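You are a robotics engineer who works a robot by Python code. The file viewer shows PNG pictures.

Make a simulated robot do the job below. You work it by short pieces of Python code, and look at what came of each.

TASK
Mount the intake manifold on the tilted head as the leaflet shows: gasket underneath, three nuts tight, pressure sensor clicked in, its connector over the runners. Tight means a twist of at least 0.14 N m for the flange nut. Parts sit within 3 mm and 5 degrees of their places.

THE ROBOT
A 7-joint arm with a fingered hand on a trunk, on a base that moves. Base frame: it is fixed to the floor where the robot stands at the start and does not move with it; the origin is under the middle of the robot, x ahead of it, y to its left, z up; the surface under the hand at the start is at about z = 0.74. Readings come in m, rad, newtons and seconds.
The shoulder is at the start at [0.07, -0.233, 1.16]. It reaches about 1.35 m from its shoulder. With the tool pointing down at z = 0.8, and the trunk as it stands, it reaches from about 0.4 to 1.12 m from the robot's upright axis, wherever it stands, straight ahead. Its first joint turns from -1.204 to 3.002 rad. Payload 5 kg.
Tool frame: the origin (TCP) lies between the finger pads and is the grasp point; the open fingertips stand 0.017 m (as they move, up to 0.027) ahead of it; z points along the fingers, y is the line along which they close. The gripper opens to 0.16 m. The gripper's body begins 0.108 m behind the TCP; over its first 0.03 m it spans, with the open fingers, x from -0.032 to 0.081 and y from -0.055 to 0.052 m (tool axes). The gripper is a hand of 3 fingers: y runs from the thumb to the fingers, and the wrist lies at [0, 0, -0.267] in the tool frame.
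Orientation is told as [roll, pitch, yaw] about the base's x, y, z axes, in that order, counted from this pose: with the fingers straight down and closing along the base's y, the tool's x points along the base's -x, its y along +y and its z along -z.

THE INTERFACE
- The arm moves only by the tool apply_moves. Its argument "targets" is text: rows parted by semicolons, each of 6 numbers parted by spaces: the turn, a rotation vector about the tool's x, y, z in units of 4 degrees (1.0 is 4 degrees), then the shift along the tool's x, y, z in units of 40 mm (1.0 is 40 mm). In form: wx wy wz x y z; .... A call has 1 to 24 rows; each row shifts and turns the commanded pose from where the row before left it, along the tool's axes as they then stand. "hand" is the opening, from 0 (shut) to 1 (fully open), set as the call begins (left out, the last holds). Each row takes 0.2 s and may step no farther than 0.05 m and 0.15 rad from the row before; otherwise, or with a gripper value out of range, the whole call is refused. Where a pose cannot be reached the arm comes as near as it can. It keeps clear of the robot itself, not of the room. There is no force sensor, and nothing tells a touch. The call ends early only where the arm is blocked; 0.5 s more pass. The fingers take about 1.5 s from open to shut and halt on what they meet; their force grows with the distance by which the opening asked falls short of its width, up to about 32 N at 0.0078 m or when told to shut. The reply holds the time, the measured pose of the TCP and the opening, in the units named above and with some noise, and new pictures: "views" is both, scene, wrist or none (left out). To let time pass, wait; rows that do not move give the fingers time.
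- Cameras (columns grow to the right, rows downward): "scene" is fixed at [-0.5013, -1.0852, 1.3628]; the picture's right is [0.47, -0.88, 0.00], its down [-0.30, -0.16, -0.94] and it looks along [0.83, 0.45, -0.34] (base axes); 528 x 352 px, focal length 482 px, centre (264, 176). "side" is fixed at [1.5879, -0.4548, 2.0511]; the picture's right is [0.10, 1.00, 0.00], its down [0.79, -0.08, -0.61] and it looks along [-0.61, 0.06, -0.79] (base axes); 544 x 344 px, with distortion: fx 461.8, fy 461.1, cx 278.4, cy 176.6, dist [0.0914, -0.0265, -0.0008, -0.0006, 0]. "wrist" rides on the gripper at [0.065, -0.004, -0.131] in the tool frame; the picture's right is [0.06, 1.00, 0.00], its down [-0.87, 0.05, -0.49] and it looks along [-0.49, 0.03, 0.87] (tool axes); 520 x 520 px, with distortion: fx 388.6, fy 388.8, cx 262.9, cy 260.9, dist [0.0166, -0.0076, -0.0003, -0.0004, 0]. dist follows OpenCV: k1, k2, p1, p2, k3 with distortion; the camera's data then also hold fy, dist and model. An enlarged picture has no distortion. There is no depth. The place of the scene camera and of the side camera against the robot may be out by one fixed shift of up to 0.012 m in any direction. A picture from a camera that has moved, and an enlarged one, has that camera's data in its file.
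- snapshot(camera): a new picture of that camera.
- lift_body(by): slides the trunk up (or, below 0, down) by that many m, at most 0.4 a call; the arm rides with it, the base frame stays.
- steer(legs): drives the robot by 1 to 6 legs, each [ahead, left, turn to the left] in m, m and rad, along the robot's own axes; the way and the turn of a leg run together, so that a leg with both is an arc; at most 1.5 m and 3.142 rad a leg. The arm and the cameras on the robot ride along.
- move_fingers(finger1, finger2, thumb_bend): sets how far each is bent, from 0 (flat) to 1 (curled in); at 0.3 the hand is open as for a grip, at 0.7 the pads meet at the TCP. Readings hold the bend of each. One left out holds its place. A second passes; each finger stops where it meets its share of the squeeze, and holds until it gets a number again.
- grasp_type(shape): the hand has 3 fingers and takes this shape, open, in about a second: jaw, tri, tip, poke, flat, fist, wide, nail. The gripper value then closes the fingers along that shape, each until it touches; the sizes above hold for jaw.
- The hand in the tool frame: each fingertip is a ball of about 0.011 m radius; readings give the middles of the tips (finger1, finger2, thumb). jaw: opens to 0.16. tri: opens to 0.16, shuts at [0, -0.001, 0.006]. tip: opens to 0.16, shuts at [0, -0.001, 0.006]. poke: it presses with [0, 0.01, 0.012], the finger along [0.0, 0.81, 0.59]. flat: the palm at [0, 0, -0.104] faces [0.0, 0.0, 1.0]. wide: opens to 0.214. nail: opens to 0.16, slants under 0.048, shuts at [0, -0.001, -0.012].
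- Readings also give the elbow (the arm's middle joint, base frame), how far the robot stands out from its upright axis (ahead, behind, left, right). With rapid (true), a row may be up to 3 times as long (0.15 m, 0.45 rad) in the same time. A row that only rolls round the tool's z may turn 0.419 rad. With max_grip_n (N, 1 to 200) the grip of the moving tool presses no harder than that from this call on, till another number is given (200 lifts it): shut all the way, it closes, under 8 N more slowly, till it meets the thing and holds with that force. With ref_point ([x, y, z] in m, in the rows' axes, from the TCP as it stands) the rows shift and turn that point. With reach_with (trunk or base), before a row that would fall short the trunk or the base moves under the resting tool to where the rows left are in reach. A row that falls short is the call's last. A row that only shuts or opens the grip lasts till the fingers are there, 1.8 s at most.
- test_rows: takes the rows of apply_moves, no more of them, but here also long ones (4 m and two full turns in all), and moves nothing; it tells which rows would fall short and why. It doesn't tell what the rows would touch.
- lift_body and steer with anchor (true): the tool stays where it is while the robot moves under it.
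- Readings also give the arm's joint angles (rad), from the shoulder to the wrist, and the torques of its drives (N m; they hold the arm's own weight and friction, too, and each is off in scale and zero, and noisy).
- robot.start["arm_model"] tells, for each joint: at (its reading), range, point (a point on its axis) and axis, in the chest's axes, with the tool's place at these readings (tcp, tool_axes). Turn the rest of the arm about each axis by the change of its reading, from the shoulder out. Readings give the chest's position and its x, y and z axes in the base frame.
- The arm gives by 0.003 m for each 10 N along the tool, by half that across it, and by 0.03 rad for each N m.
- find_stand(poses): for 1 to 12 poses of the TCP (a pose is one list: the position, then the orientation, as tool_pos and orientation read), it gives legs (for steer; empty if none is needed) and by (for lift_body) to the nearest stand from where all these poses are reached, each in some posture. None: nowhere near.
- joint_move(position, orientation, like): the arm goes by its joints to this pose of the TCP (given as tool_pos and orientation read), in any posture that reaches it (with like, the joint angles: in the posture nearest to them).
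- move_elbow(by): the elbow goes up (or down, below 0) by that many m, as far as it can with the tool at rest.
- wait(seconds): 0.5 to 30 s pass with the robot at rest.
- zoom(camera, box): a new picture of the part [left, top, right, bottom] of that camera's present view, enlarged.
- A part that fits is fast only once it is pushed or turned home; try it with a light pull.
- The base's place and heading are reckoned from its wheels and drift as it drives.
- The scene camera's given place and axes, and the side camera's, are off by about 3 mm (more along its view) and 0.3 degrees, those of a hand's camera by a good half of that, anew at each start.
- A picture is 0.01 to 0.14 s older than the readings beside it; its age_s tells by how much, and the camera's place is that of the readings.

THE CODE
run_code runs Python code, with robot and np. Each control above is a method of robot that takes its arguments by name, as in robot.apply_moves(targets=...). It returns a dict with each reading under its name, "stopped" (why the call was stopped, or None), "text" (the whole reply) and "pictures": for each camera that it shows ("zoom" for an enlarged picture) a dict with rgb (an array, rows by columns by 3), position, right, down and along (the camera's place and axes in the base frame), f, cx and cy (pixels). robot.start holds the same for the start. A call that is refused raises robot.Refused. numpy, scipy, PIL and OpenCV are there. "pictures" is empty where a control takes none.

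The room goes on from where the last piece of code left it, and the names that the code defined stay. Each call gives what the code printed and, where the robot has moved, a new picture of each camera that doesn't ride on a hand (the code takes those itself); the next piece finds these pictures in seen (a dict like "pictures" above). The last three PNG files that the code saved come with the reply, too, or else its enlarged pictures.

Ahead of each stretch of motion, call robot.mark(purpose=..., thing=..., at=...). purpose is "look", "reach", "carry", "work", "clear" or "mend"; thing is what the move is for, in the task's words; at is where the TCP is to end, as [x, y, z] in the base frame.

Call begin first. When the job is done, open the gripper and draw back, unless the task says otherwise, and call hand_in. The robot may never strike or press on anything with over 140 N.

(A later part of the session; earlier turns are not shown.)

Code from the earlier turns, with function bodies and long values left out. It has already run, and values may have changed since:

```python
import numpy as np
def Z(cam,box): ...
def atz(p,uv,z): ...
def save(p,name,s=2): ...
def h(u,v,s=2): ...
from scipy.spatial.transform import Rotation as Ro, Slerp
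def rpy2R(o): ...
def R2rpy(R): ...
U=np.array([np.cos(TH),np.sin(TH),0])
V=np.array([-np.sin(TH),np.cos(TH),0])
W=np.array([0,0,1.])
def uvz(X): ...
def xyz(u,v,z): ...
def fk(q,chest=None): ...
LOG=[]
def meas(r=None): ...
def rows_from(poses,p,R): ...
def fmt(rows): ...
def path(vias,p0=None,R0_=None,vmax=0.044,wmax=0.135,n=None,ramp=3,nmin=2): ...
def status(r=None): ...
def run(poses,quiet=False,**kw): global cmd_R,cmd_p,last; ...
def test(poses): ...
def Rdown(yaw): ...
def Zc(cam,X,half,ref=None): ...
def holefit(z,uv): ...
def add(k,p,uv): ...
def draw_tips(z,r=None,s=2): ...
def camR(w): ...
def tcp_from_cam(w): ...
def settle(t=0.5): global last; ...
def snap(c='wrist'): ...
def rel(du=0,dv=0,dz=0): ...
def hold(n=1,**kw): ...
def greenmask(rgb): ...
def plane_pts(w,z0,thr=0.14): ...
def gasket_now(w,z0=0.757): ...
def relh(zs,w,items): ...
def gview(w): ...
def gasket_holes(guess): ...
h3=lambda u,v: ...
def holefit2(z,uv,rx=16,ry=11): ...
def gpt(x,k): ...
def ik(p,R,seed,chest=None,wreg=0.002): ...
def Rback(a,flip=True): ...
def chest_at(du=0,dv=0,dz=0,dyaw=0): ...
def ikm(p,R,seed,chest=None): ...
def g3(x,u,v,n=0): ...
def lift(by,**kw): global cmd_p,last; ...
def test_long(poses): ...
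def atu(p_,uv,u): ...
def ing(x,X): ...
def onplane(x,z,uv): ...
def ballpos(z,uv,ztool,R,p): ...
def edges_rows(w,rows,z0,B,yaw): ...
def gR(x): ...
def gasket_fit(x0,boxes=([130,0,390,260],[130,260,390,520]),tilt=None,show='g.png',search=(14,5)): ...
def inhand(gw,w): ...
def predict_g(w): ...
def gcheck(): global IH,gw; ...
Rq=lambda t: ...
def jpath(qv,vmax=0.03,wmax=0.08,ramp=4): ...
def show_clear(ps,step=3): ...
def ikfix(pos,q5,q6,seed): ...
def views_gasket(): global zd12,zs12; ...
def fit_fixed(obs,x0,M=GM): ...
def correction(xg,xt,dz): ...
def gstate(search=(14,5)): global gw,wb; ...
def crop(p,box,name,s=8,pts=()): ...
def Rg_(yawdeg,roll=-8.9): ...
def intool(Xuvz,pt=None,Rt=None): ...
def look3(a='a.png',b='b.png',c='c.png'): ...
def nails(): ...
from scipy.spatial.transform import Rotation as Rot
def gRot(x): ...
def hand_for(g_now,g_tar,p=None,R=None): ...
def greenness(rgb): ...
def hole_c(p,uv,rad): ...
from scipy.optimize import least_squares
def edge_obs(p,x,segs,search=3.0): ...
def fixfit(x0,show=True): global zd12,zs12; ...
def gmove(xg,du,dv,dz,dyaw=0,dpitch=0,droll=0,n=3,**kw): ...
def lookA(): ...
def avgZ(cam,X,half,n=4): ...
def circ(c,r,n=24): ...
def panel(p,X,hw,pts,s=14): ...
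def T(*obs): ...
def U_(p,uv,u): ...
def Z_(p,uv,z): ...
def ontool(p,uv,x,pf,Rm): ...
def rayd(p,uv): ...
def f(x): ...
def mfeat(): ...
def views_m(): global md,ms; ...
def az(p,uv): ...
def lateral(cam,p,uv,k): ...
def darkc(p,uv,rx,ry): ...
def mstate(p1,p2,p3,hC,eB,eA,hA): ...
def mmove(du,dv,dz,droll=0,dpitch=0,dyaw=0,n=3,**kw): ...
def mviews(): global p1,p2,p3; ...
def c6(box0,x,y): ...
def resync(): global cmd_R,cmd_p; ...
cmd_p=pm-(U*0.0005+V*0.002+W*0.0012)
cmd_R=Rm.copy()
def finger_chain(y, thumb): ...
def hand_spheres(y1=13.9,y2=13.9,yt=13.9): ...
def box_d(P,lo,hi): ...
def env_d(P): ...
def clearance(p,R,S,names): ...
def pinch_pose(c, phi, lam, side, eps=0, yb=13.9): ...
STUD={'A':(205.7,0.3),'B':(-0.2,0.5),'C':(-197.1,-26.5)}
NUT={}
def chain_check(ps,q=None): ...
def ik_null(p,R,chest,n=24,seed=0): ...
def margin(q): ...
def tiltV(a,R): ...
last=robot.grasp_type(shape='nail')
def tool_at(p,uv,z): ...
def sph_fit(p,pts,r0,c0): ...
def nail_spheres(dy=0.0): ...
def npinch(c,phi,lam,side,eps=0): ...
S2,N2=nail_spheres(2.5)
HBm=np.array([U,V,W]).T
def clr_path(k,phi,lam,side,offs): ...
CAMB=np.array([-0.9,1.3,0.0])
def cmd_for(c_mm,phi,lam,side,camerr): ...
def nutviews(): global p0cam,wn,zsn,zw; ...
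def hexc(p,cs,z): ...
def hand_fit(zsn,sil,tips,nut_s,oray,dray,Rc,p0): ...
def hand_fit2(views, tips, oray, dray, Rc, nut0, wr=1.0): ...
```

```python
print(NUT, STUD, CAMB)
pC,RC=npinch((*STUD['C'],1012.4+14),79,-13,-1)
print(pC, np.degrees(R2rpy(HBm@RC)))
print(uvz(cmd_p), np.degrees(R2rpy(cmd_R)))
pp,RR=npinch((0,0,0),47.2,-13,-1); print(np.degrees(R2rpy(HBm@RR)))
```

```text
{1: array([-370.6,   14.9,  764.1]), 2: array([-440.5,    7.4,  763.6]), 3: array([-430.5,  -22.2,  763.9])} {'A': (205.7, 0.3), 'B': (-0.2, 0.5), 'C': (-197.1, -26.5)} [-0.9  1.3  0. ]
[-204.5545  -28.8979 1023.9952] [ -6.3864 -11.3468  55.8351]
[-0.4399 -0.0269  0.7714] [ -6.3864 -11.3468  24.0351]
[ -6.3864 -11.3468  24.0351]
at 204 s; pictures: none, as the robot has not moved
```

```python
OFFC=np.array([1.8,6.9,5.0])
def clr_cmd(ps,S=None,N=None):
    S=S2 if S is None else S; N=N2 if N is None else N
    return [clearance(uvz(p)*1000+OFFC,HBm.T@R,S,N) for p,R in ps]
RCb=HBm@RC
pH=xyz(*((pC+np.array([0,0,3])-OFFC)/1000))
def Rmix(Ra,Rb,t): return Slerp([0,1],Ro.from_matrix(np.array([Ra,Rb])))(t).as_matrix()
vias=[(xyz(-0.432,-0.028,0.83),Rmix(cmd_R,RCb,0.1)),(xyz(-0.365,-0.031,0.985),Rmix(cmd_R,RCb,0.6)),(xyz(-0.275,-0.035,1.035),Rmix(cmd_R,RCb,0.92)),(pH,RCb)]
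ps=path(vias,vmax=0.034,ramp=4)
print(len(ps))
for (p,R),c in zip(ps,clr_cmd(ps)): print(np.round(uvz(p)*1000),round(c[0],1),c[1:])
print(np.round(chain_check(ps),2)); test(ps)
```

```text
16
[-439.  -27.  777.] 178.3 ('head', 'box')
[-438.  -27.  791.] 177.0 ('head', 'box')
[-435.  -28.  814.] 174.1 ('head', 'box')
[-429.  -28.  844.] 168.7 ('head', 'box')
[-420.  -29.  876.] 163.6 ('head', 'box')
[-409.  -29.  907.] 160.7 ('head', 'f21')
[-396.  -30.  938.] 149.2 ('head', 'f20')
[-379.  -30.  966.] 133.6 ('head', 'f20')
[-358.  -31.  992.] 116.6 ('head', 'f2n')
[-333.  -33. 1013.] 99.3 ('head', 'f2n')
[-303.  -34. 1029.] 83.6 ('flange', 'f2n')
[-271.  -35. 1035.] 61.6 ('flange', 'f2n')
[-242.  -36. 1033.] 41.2 ('runner', 'f2n')
[-222.  -36. 1028.] 21.3 ('runner', 'f2n')
[-210.  -36. 1024.] 9.8 ('runner', 'f20')
[-206.  -36. 1022.] 6.0 ('runner', 'f20')
[[ 1.15  1.69 -2.4   1.9  -0.1  -0.28 -0.48  0.  ]
 [ 1.15  1.73 -2.37  1.92 -0.14 -0.27 -0.5   0.  ]
 [ 1.16  1.77 -2.31  1.95 -0.21 -0.27 -0.54  0.  ]
 [ 1.16  1.83 -2.24  2.   -0.29 -0.27 -0.58  0.  ]
 [ 1.16  1.88 -2.15  2.05 -0.38 -0.26 -0.62  0.  ]
 [ 1.15  1.92 -2.07  2.09 -0.47 -0.24 -0.65  0.  ]
 [ 1.15  1.95 -1.99  2.13 -0.55 -0.23 -0.66  0.  ]
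 [ 1.15  1.97 -1.92  2.16 -0.63 -0.21 -0.67  0.  ]
 [ 1.16  1.97 -1.84  2.19 -0.71 -0.2  -0.68  0.  ]
 [ 1.17  1.95 -1.78  2.22 -0.78 -0.18 -0.67  0.  ]
 [ 1.18  1.92 -1.72  2.23 -0.85 -0.18 -0.66  0.  ]
 [ 1.19  1.87 -1.69  2.24 -0.89 -0.18 -0.65  0.  ]
 [ 1.2   1.81 -1.68  2.23 -0.91 -0.19 -0.61  0.  ]
 [ 1.2   1.77 -1.67  2.23 -0.92 -0.21 -0.6   0.  ]
 [ 1.2   1.74 -1.67  2.22 -0.92 -0.21 -0.59  0.  ]
 [ 1.2   1.74 -1.67  2.22 -0.92 -0.22 -0.58  0.  ]]
every row is in reach
fingertips at the last pose, as now bent (base frame): [[0.409, -0.587, 1.031], [0.424, -0.561, 1.034], [0.435, -0.588, 1.037]]
at 204 s; pictures: scene, side
```

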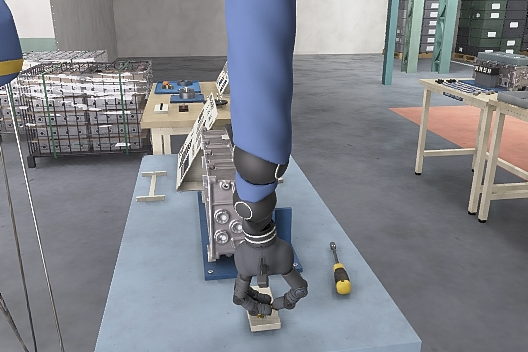

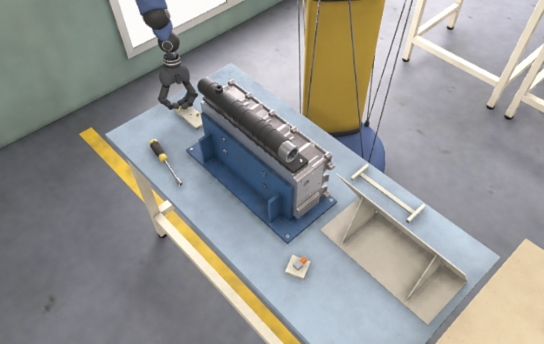

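```python
pH=xyz(*((pC+np.array([-5,0,-4])-OFFC)/1000))
vias=[(xyz(-0.432,-0.028,0.83),Rmix(cmd_R,RCb,0.1)),(xyz(-0.365,-0.031,0.985),Rmix(cmd_R,RCb,0.6)),(xyz(-0.275,-0.035,1.028),Rmix(cmd_R,RCb,0.92)),(pH,RCb)]
ps=path(vias,vmax=0.034,ramp=4)
print(min(c[0] for c in clr_cmd(ps)))
robot.mark(purpose='carry',thing='flange nut',at=[float(x) for x in pH])
run(ps)
def studviews(k='C',cam='scene',half=25):
    global wn,zw,zsn
    wn=snap('wrist'); zw=Z('wrist',[205,175,325,295]); q=dict(zw); q['rgb']=(255*(zw['rgb']/255)**0.6).astype(np.uint8); save(q,'a.png',2)
    zsn=avgZ(cam,xyz(STUD[k][0]/1000,STUD[k][1]/1000,1.014),half,2); q=dict(zsn); q['rgb']=(255*(zsn['rgb']/255)**0.7).astype(np.uint8); save(q,'b.png',3)
studviews(); save(wn,'c.png',2)
```

```text
10.846058621491679
t 207.6 stopped None uvz [-0.2107 -0.0306  1.0158] rpy [ -6.76 -11.12  55.75] w 0.0008 | err mm [0.63 5.2  0.8 ] deg [-0.4  -0.17 -0.16]
   q [1.009, 1.747, -1.534, 2.239, -0.864, -0.237, -0.581] elbow [0.0179, -0.793, 1.5683] trunk [-0.923, 0.017]
   tips [[0.0148, 0.0086, -0.013], [-0.0144, 0.0113, -0.0113], [0.0004, -0.0133, -0.012]] tau [11.13, 22.02, 14.24, 3.96, 0.85, -0.24, 0.07]
at 208 s; pictures: scene, side, a.png, b.png, c.png
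```

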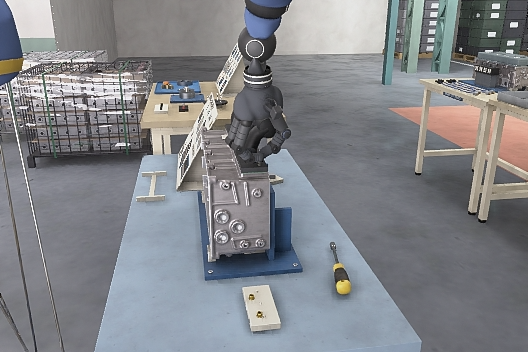

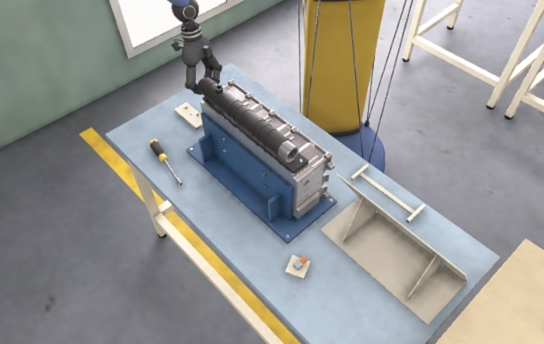

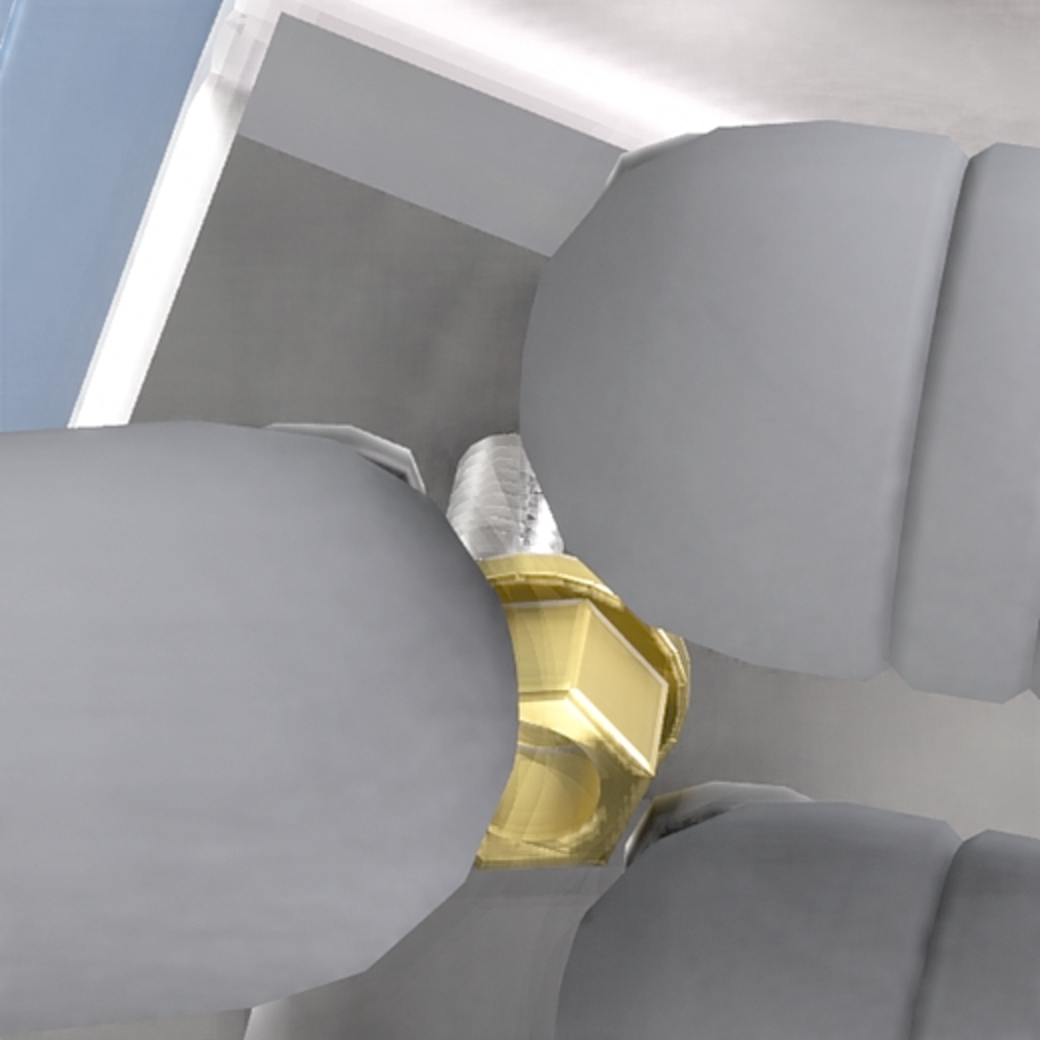

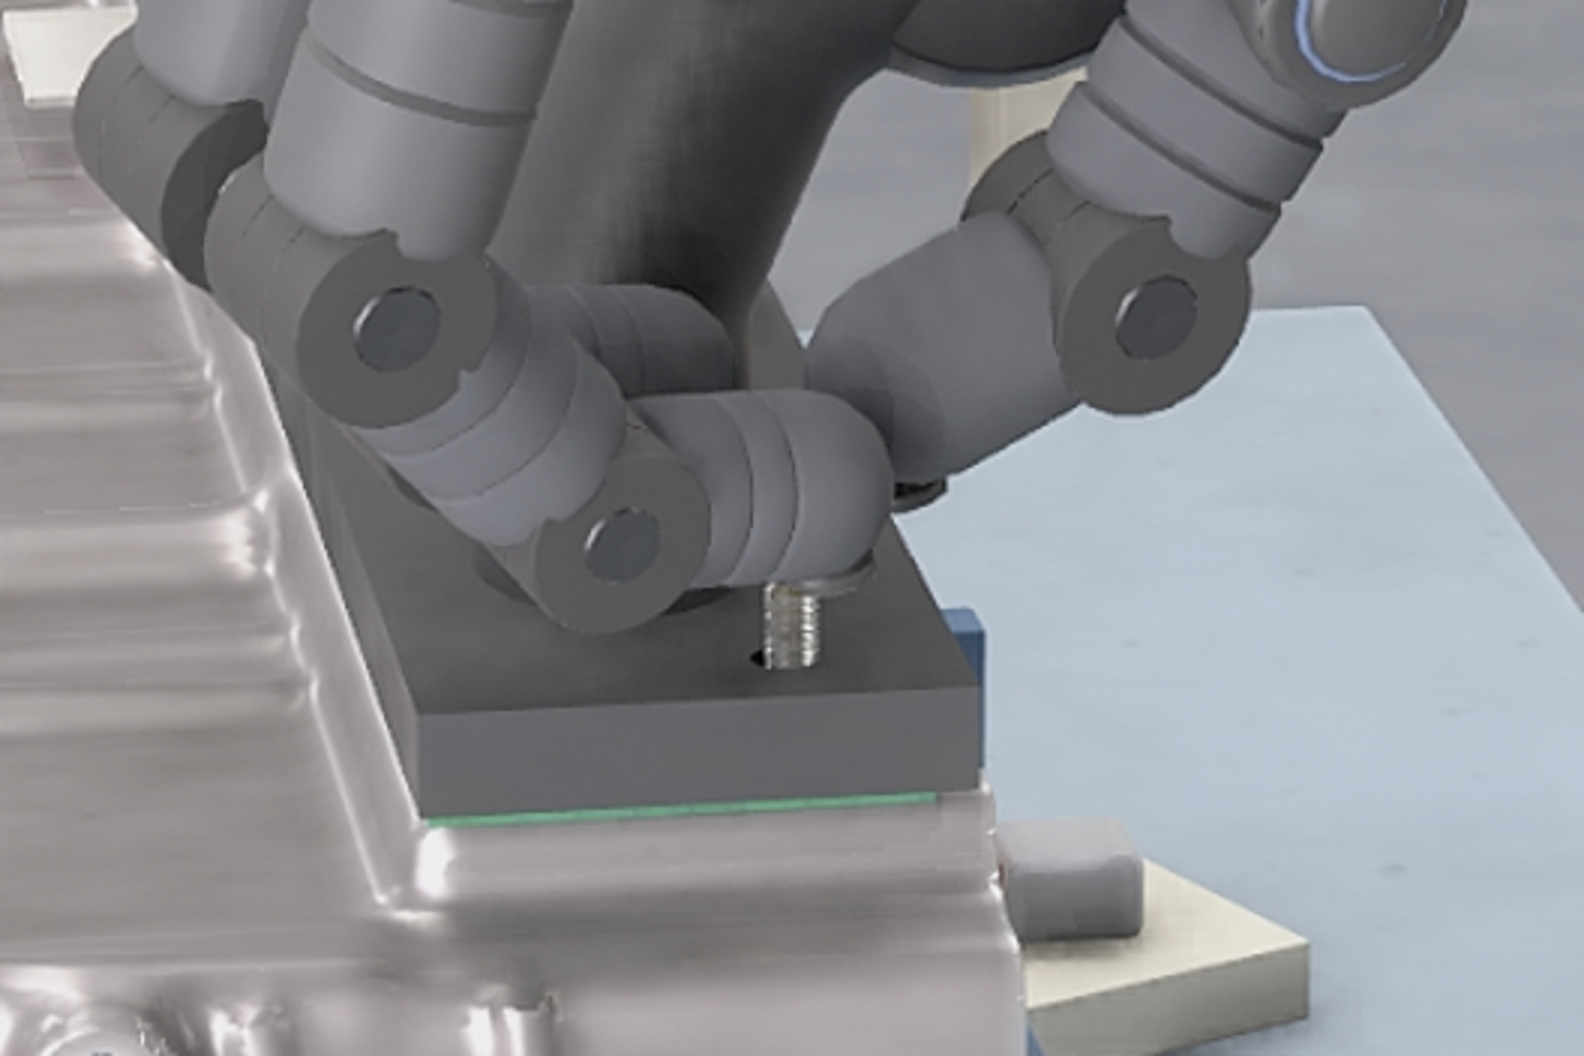

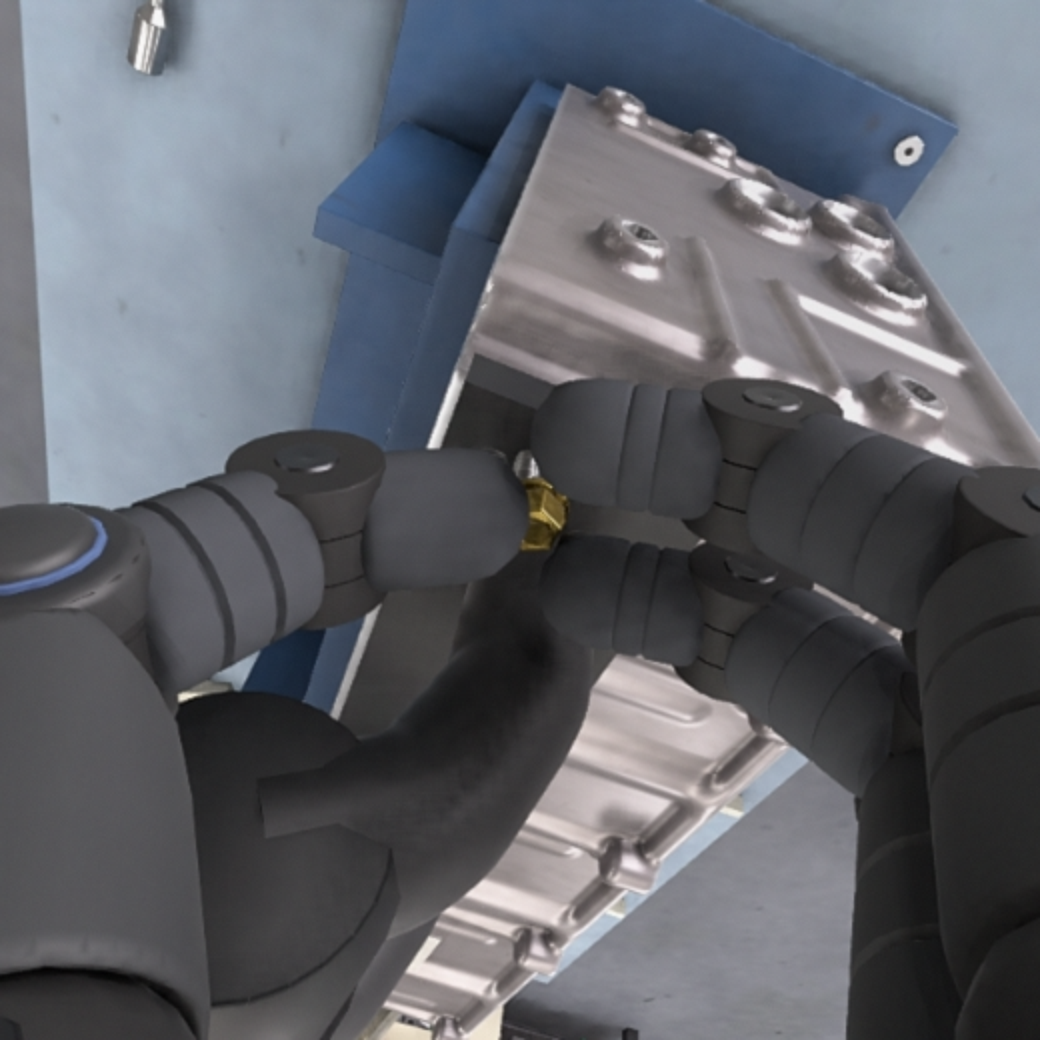

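```python
zsC=zsn; zwC=zw; wC=wn
z1=Z('wrist',[235,205,305,285]); q=dict(z1); q['rgb']=(255*(z1['rgb']/255)**0.8).astype(np.uint8); save(q,'a.png',2); print(z1['rgb'].shape)
z2=Z('wrist',[340,170,430,260]); q=dict(z2); q['rgb']=(255*(z2['rgb']/255)**0.6).astype(np.uint8); save(q,'b.png',2)
for l in LOG[-6:]: print(l['clock'],l['tool_pos'],l['orientation'],l['fingertips'])
```

```text
(520, 520, 3)
201.1 [0.2362, -0.7145, 0.7582] [-0.11, -0.201, 0.418] [[0.0149, 0.0142, -0.0122], [-0.0152, 0.0149, -0.0122], [0.0001, -0.0161, -0.0133]]
201.6 [0.2363, -0.7146, 0.7582] [-0.11, -0.201, 0.418] [[0.0149, 0.0142, -0.0122], [-0.0152, 0.0149, -0.0122], [0.0001, -0.0161, -0.0133]]
202.5 [0.2365, -0.7149, 0.7578] [-0.112, -0.201, 0.418] [[0.0148, 0.0086, -0.013], [-0.0146, 0.0126, -0.0116], [-0.0005, -0.0135, -0.0128]]
203.0 [0.2364, -0.7148, 0.7582] [-0.112, -0.201, 0.418] [[0.0148, 0.0086, -0.013], [-0.0146, 0.0126, -0.0116], [-0.0005, -0.0135, -0.0128]]
204.1 [0.2356, -0.7131, 0.7719] [-0.114, -0.198, 0.42] [[0.0148, 0.0086, -0.013], [-0.0157, 0.0125, -0.0097], [-0.0005, -0.0135, -0.0128]]
207.6 [0.4226, -0.5806, 1.0158] [-0.118, -0.194, 0.973] [[0.0148, 0.0086, -0.013], [-0.0144, 0.0113, -0.0113], [0.0004, -0.0133, -0.012]]
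at 208 s; pictures: a.png, b.png
```

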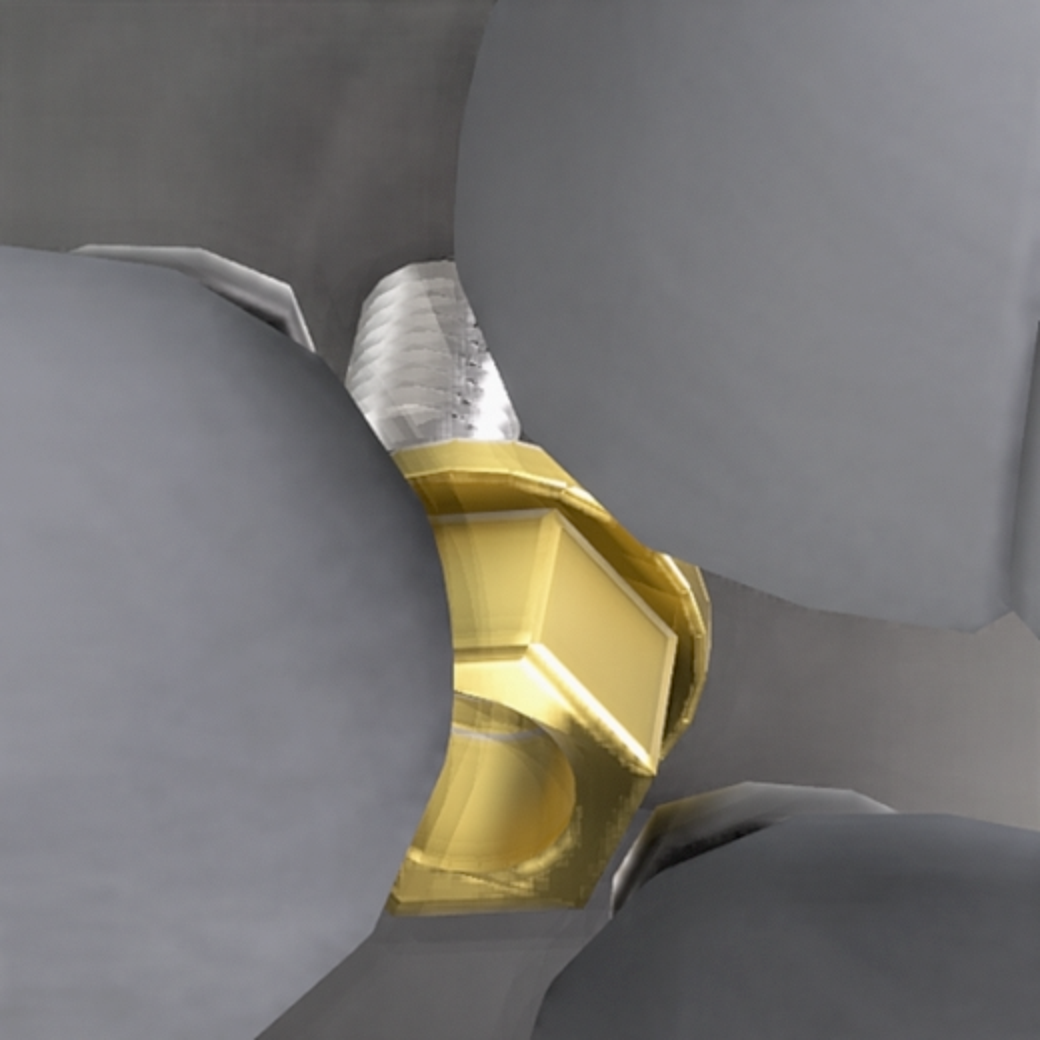

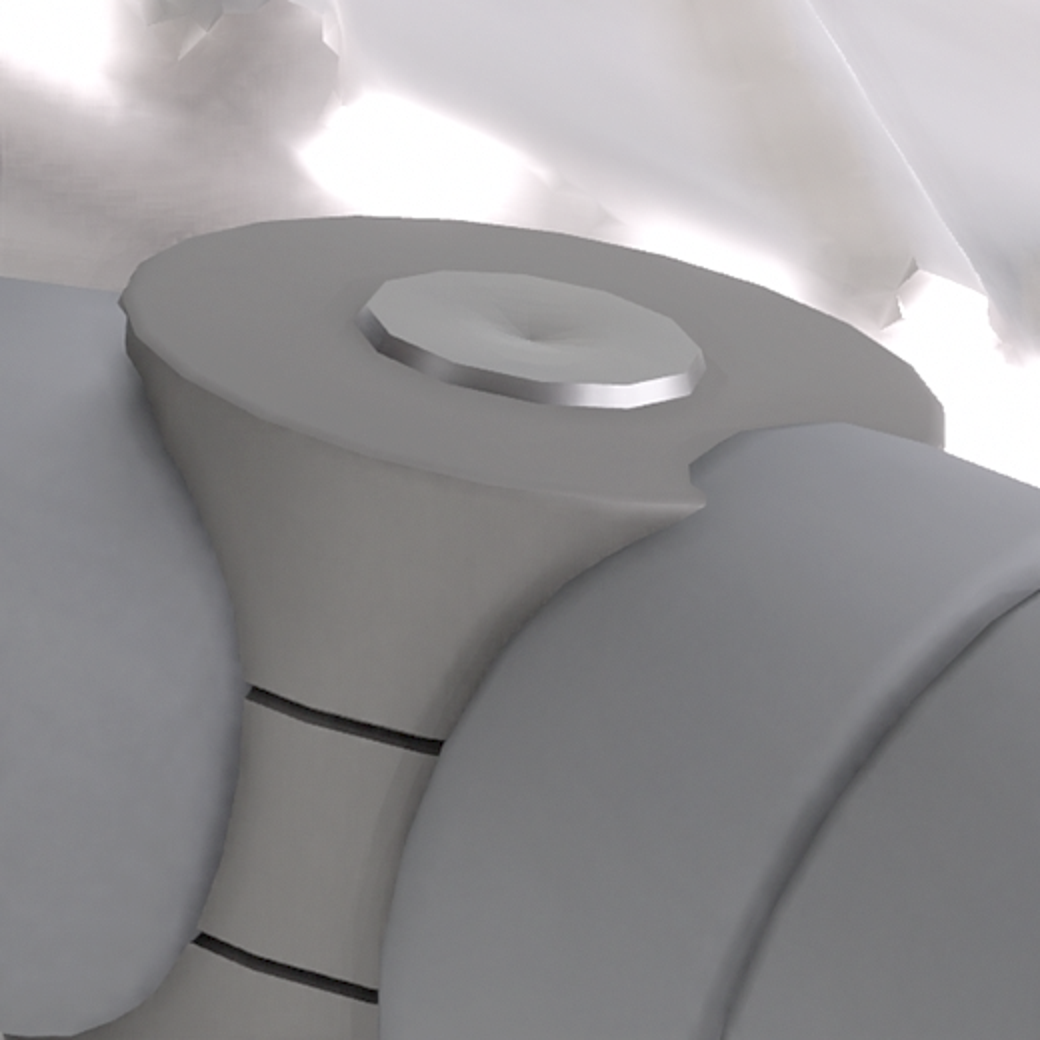

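```python
def un(v): return v/np.linalg.norm(v)
pt,Rt=tcp_from_cam(wC); pt=np.array(pt)
print('cam tcp',uvz(pt)*1000,np.degrees(R2rpy(Rt)))
def tray_(p,uv,s=2):   # wrist ray in camera-derived tool frame (mm)
    return Rt.T@(np.array(p['position'])-pt)*1000, un(Rt.T@rayd(p,h(*uv,s)))
o,d=tray_(z2,(533,335))
for x in (25,26,27,28): print('disc',x,o+d*(x-o[0])/d[0])
def fit_nut(p,top,bot,zt,x0=None,H=6.9):
    # top: list of (k,uv) hex vertices, tool-frame z of the top centre fixed to zt
    def model(x):
        Rn=Rot.from_rotvec([x[2],x[3],0]).as_matrix()@Rot.from_rotvec([0,0,x[4]]).as_matrix(); c=np.array([x[0],x[1],zt])
        return c,Rn
    def f(x):
        c,Rn=model(x); r=[]
        for lst,hh in ((top,0),(bot,H)):
            for k,uv in lst:
                P=c+Rn@np.array([5.72*np.cos(k*np.pi/3),5.72*np.sin(k*np.pi/3),hh]); o,d=tray_(p,uv); v=P-o; r+=list(v-d*(v@d))
        return np.array(r)
    s=least_squares(f,x0 if x0 is not None else [-9,0,0,0,0.5]); return (*model(s.x),np.sqrt(np.mean(s.fun**2)))
for zt in (-6,-4.5,-3.3,-1.5):
  for H in (6.9,):
    c,Rn,e=fit_nut(z1,[(0,(530,652)),(1,(655,772)),(2,(582,908)),(3,(393,913))],[(0,(556,510)),(1,(676,632))],zt,H=H)
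    ax=HBm.T@Rt@Rn[:,2]; print(zt,H,c,'axis down uvz',ax,'tilt',np.degrees(np.arccos(-ax[2])),'rms',e,'bottom uvz cam',uvz(pt+Rt@(c+Rn[:,2]*8.6)/1000)*1000)
# stud base from the wrist picture
for zf in (992,993.5,995):
    Q=np.array([uvz(atz(z1,h(*c),zf/1000))[:2] for c in ((455,260),(415,263),(380,277),(362,305))])*1000
    s=least_squares(lambda x:np.hypot(*(Q-x).T)-3.0,Q.mean(0)+[2,0]); print(zf,s.x,s.fun)
```

```text
cam tcp [-211.5304  -31.9079 1015.3723] [ -6.7578 -11.0204  55.8863]
disc 25 [ 25.      36.4455 -17.3169]
disc 26 [ 26.      35.4344 -20.159 ]
disc 27 [ 27.      34.4233 -23.0011]
disc 28 [ 28.      33.4121 -25.8432]
-6 6.9 [-7.5741  1.3499 -6.    ] axis down uvz [-0.0026 -0.0006 -1.    ] tilt 0.15405575128474747 rms 0.11874896014986955 bottom uvz cam [-206.2163  -27.9476 1013.9127]
-4.5 6.9 [-8.4111  1.4482 -4.5   ] axis down uvz [ 0.0016  0.0012 -1.    ] tilt 0.1140268812086966 rms 0.09042654401803288 bottom uvz cam [-205.1048  -27.6517 1012.5992]
-3.3 6.9 [-9.081   1.5268 -3.3   ] axis down uvz [ 0.0048  0.0026 -1.    ] tilt 0.3109596829629273 rms 0.07118054481525043 bottom uvz cam [-204.2169  -27.4153 1011.5486]
-1.5 6.9 [-10.0862   1.6447  -1.5   ] axis down uvz [ 0.0093  0.0046 -0.9999] tilt 0.5929054929595244 rms 0.05591059296263891 bottom uvz cam [-202.8871  -27.0611 1009.973 ]
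992 [-198.9854  -29.6882] [ 0.0204 -0.0524  0.049  -0.0159]
993.5 [-200.0457  -29.8721] [ 0.016  -0.0485  0.0517 -0.0199]
995 [-201.106   -30.0561] [ 0.0118 -0.0447  0.0543 -0.0236]
at 208 s; pictures: none, as the robot has not moved
```

```python
Fd=np.array([25.4,36.0,-18.4])
zs0=Zc('scene',xyz(-0.4399,-0.0269,0.7574)+V*0.004,30)
zw0=Z('wrist',[215,195,315,295])
def depth_fit(zs,uvF,uvN,R,o,d,p_approx,F=Fd):
    os_=np.array(zs['position']); dF=un(rayd(zs,h3(*uvF))); dN=un(rayd(zs,h3(*uvN)))
    Fw=os_+dF*((p_approx+R@F/1000-os_)@dF)
    def f(s):
        Nw=Fw+R@(o+s[0]*d-F)/1000; v=Nw-os_; return (v-dN*(v@dN))*1000
    s=least_squares(f,[150.]); return o+s.x[0]*d, HBm.T@s.fun, Fw-R@F/1000
o,d=tray_(zw0,(512,713))
N0,res,tw=depth_fit(zs0,(427,572),(760,432),rpy2R([-0.112,-0.201,0.418]),o,d,xyz(-0.4384,-0.0204,0.7607))
print('nut top at tray',N0,res,uvz(tw)*1000)
Sb=xyz(-0.2000457,-0.0298721,0.9935); o=Rt.T@(np.array(z1['position'])-pt)*1000; d=un(Rt.T@(Sb-np.array(z1['position'])))
S0,res,tw=depth_fit(zsC,(623,545),(793,658.6),rpy2R(last['orientation']),o,d,xyz(-0.209,-0.026,1.018))
print('stud base in tool',S0,res,uvz(tw)*1000,'cam frame',uvz(pt+Rt@S0/1000)*1000)
```

```text
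nut top at tray [-8.0355  1.0061 -3.6973] [ 0.0646 -0.8867  0.3061] [-438.7783  -21.1199  760.3197]
stud base in tool [-7.1068  1.0446 23.6483] [-0.0053 -0.0204 -0.0067] [-208.4272  -28.5914 1020.7194] cam frame [-200.0884  -29.8805  993.5592]
at 208 s; pictures: 1001_zoom.png, 1002_zoom.png
```

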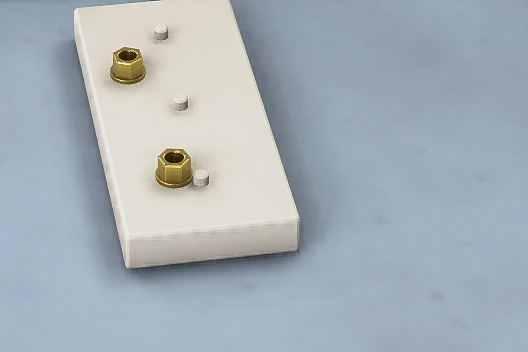

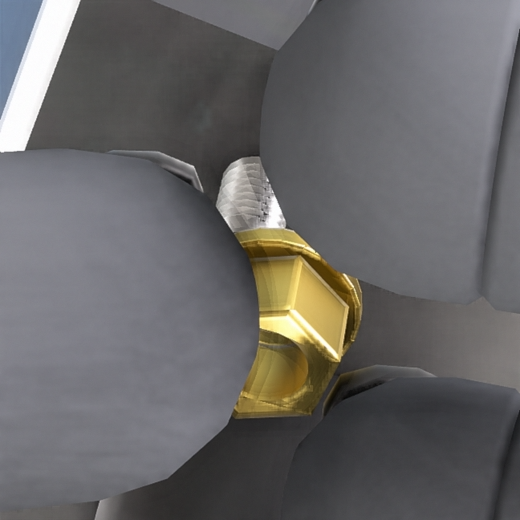

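```python
tgt=cmd_p+U*0.0043-V*0.0020-W*0.0062
robot.mark(purpose='carry',thing='flange nut',at=[float(x) for x in tgt])
run(path([(tgt,cmd_R)],n=3))
def sv(k='C',cam='scene',half=25):
    global wn,z1,zsn,pt,Rt
    wn=snap('wrist'); pt,Rt=tcp_from_cam(wn); pt=np.array(pt)
    z1=Z('wrist',[235,205,305,285]); q=dict(z1); q['rgb']=(255*(z1['rgb']/255)**0.8).astype(np.uint8); save(q,'a.png',2)
    zsn=avgZ(cam,xyz(STUD[k][0]/1000,STUD[k][1]/1000,1.014),half,2); q=dict(zsn); q['rgb']=(255*(zsn['rgb']/255)**0.7).astype(np.uint8); save(q,'b.png',3)
    print('cam tcp',uvz(pt)*1000,np.degrees(R2rpy(Rt)))
sv()
```

```text
t 208.6 stopped None uvz [-0.2063 -0.0346  1.0107] rpy [ -6.76 -11.12  55.75] w 0.0008 | err mm [0.73 3.24 1.9 ] deg [-0.4  -0.17 -0.16]
   q [1.004, 1.735, -1.539, 2.227, -0.855, -0.243, -0.583] elbow [0.0233, -0.7905, 1.5639] trunk [-0.923, 0.017]
   tips [[0.0148, 0.0086, -0.013], [-0.0144, 0.0113, -0.0113], [0.0004, -0.0133, -0.012]] tau [9.19, 23.07, 16.47, 5.7, 1.04, 0.02, 0.07]
cam tcp [-207.7662  -34.8959 1008.9079] [ -6.71   -10.9848  55.6858]
at 209 s; pictures: scene, side, a.png, b.png
```

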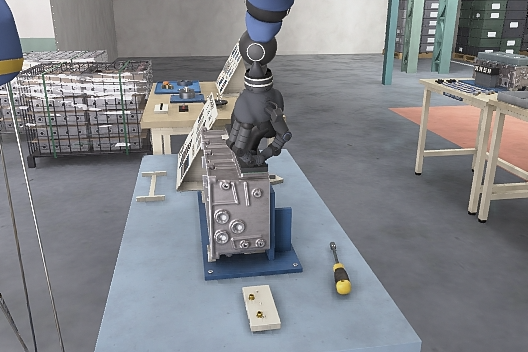

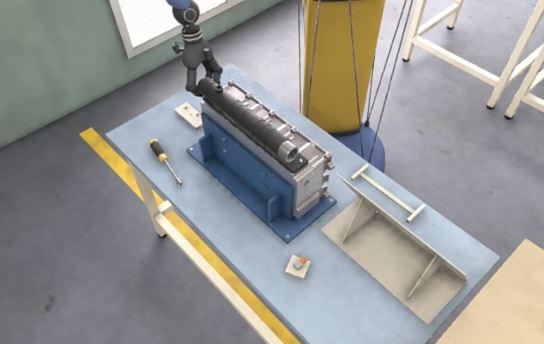

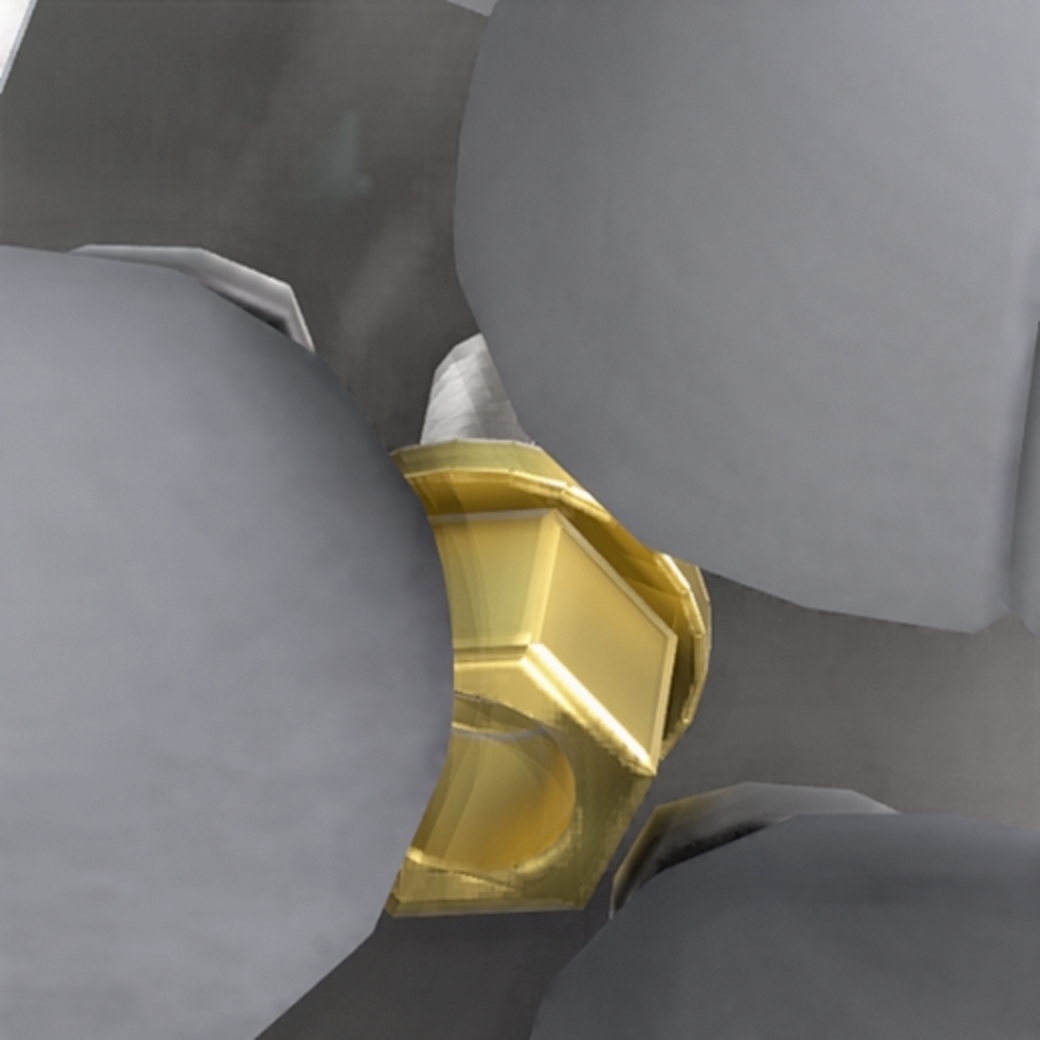

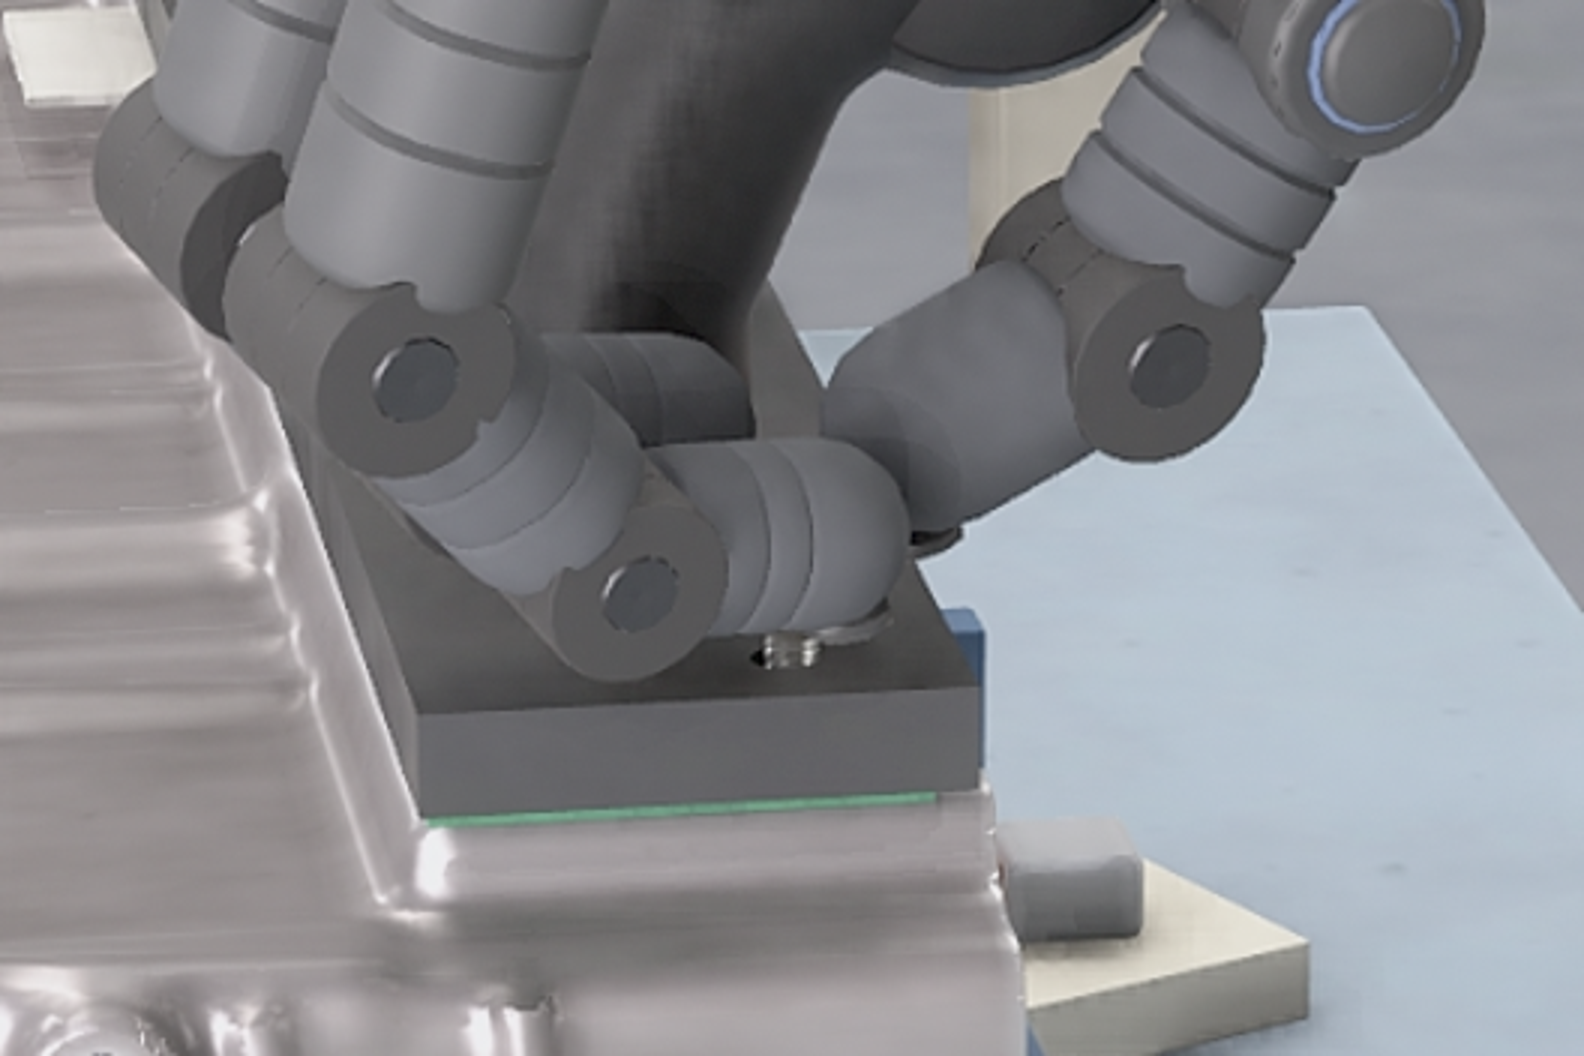

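```python
def stud_in_tool(edge_uv,left_uv,zs,uvF,uvS,F=Fd,zf=993.5,r=3.0):
    Q=np.array([uvz(atz(z1,h(*c),zf/1000))[:2] for c in edge_uv])*1000
    o=np.array(z1['position']); ou=uvz(o)*1000
    def f(x):
        res=list(np.hypot(*(Q-x).T)-r)
        for c in left_uv:
            d=(HBm.T@rayd(z1,h(*c)))[:2]; d=un(d); v=x-ou[:2]; res.append(abs(d[0]*v[1]-d[1]*v[0])-r)
        return res
    fw=un((HBm.T@rayd(z1,h(520,520)))[:2]); rt=un((HBm.T@np.array(z1['right']))[:2])
    s=least_squares(f,Q.mean(0)+2*fw+1.5*rt)
    Sb=xyz(s.x[0]/1000,s.x[1]/1000,zf/1000); o_=Rt.T@(o-pt)*1000; d=un(Rt.T@(Sb-o))
    if zs is None: return Rt.T@(Sb-pt)*1000
    S0,res,tw=depth_fit(zs,uvF,uvS,rpy2R(last['orientation']),o_,d,np.array(last['tool_pos'])+xyz(0.002,0.003,0.003)-xyz(0,0,0),F)
    print('plane fit',s.x,np.round(s.fun,2),'2cam',uvz(pt+Rt@S0/1000)*1000,res)
    return S0
c,Rn,e=fit_nut(z1,[(0,(530,652)),(1,(655,772)),(2,(582,908)),(3,(393,913))],[(0,(556,510)),(1,(676,632))],-3.7)
NB=c+Rn[:,2]*8.6
S0=stud_in_tool([(480,334),(452,345),(436,372)],[(421,440)],zsn,(640,594),(793,658.6))
print('stud base - nut bottom (uvz)',HBm.T@Rt@(S0-NB), 'nut bottom cam',uvz(pt+Rt@NB/1000)*1000)
```

```text
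plane fit [-199.4869  -30.5443] [-0.06  0.1  -0.01 -0.03] 2cam [-199.6904  -30.5904  993.7783] [0.0298 0.1102 0.0403]
stud base - nut bottom (uvz) [  1.044   -0.0903 -11.6531] nut bottom cam [-200.7344  -30.5001 1005.4313]
at 209 s; pictures: none, as the robot has not moved
```

```python
t1=cmd_p+U*0.0011-W*0.0008; tgt=t1-W*0.0032
robot.mark(purpose='carry',thing='flange nut',at=[float(x) for x in tgt])
run([(t1,cmd_R),(t1-W*0.0012,cmd_R),(t1-W*0.0024,cmd_R),(tgt,cmd_R)])
sv()
```

```text
t 209.5 stopped None uvz [-0.2066 -0.0345  1.0062] rpy [ -6.76 -11.12  55.75] w 0.0008 | err mm [-0.67  3.34  1.4 ] deg [-0.4  -0.17 -0.16]
   q [0.998, 1.728, -1.543, 2.22, -0.846, -0.246, -0.586] elbow [0.0246, -0.792, 1.5618] trunk [-0.923, 0.017]
   tips [[0.0148, 0.0086, -0.013], [-0.0144, 0.0113, -0.0113], [-0.0002, -0.013, -0.0123]] tau [11.8, 24.18, 15.63, 2.5, 1.44, -0.44, 0.11]
cam tcp [-207.8225  -34.5342 1002.3201] [ -6.6272 -11.003   55.797 ]
at 210 s; pictures: scene, side, a.png, b.png
```

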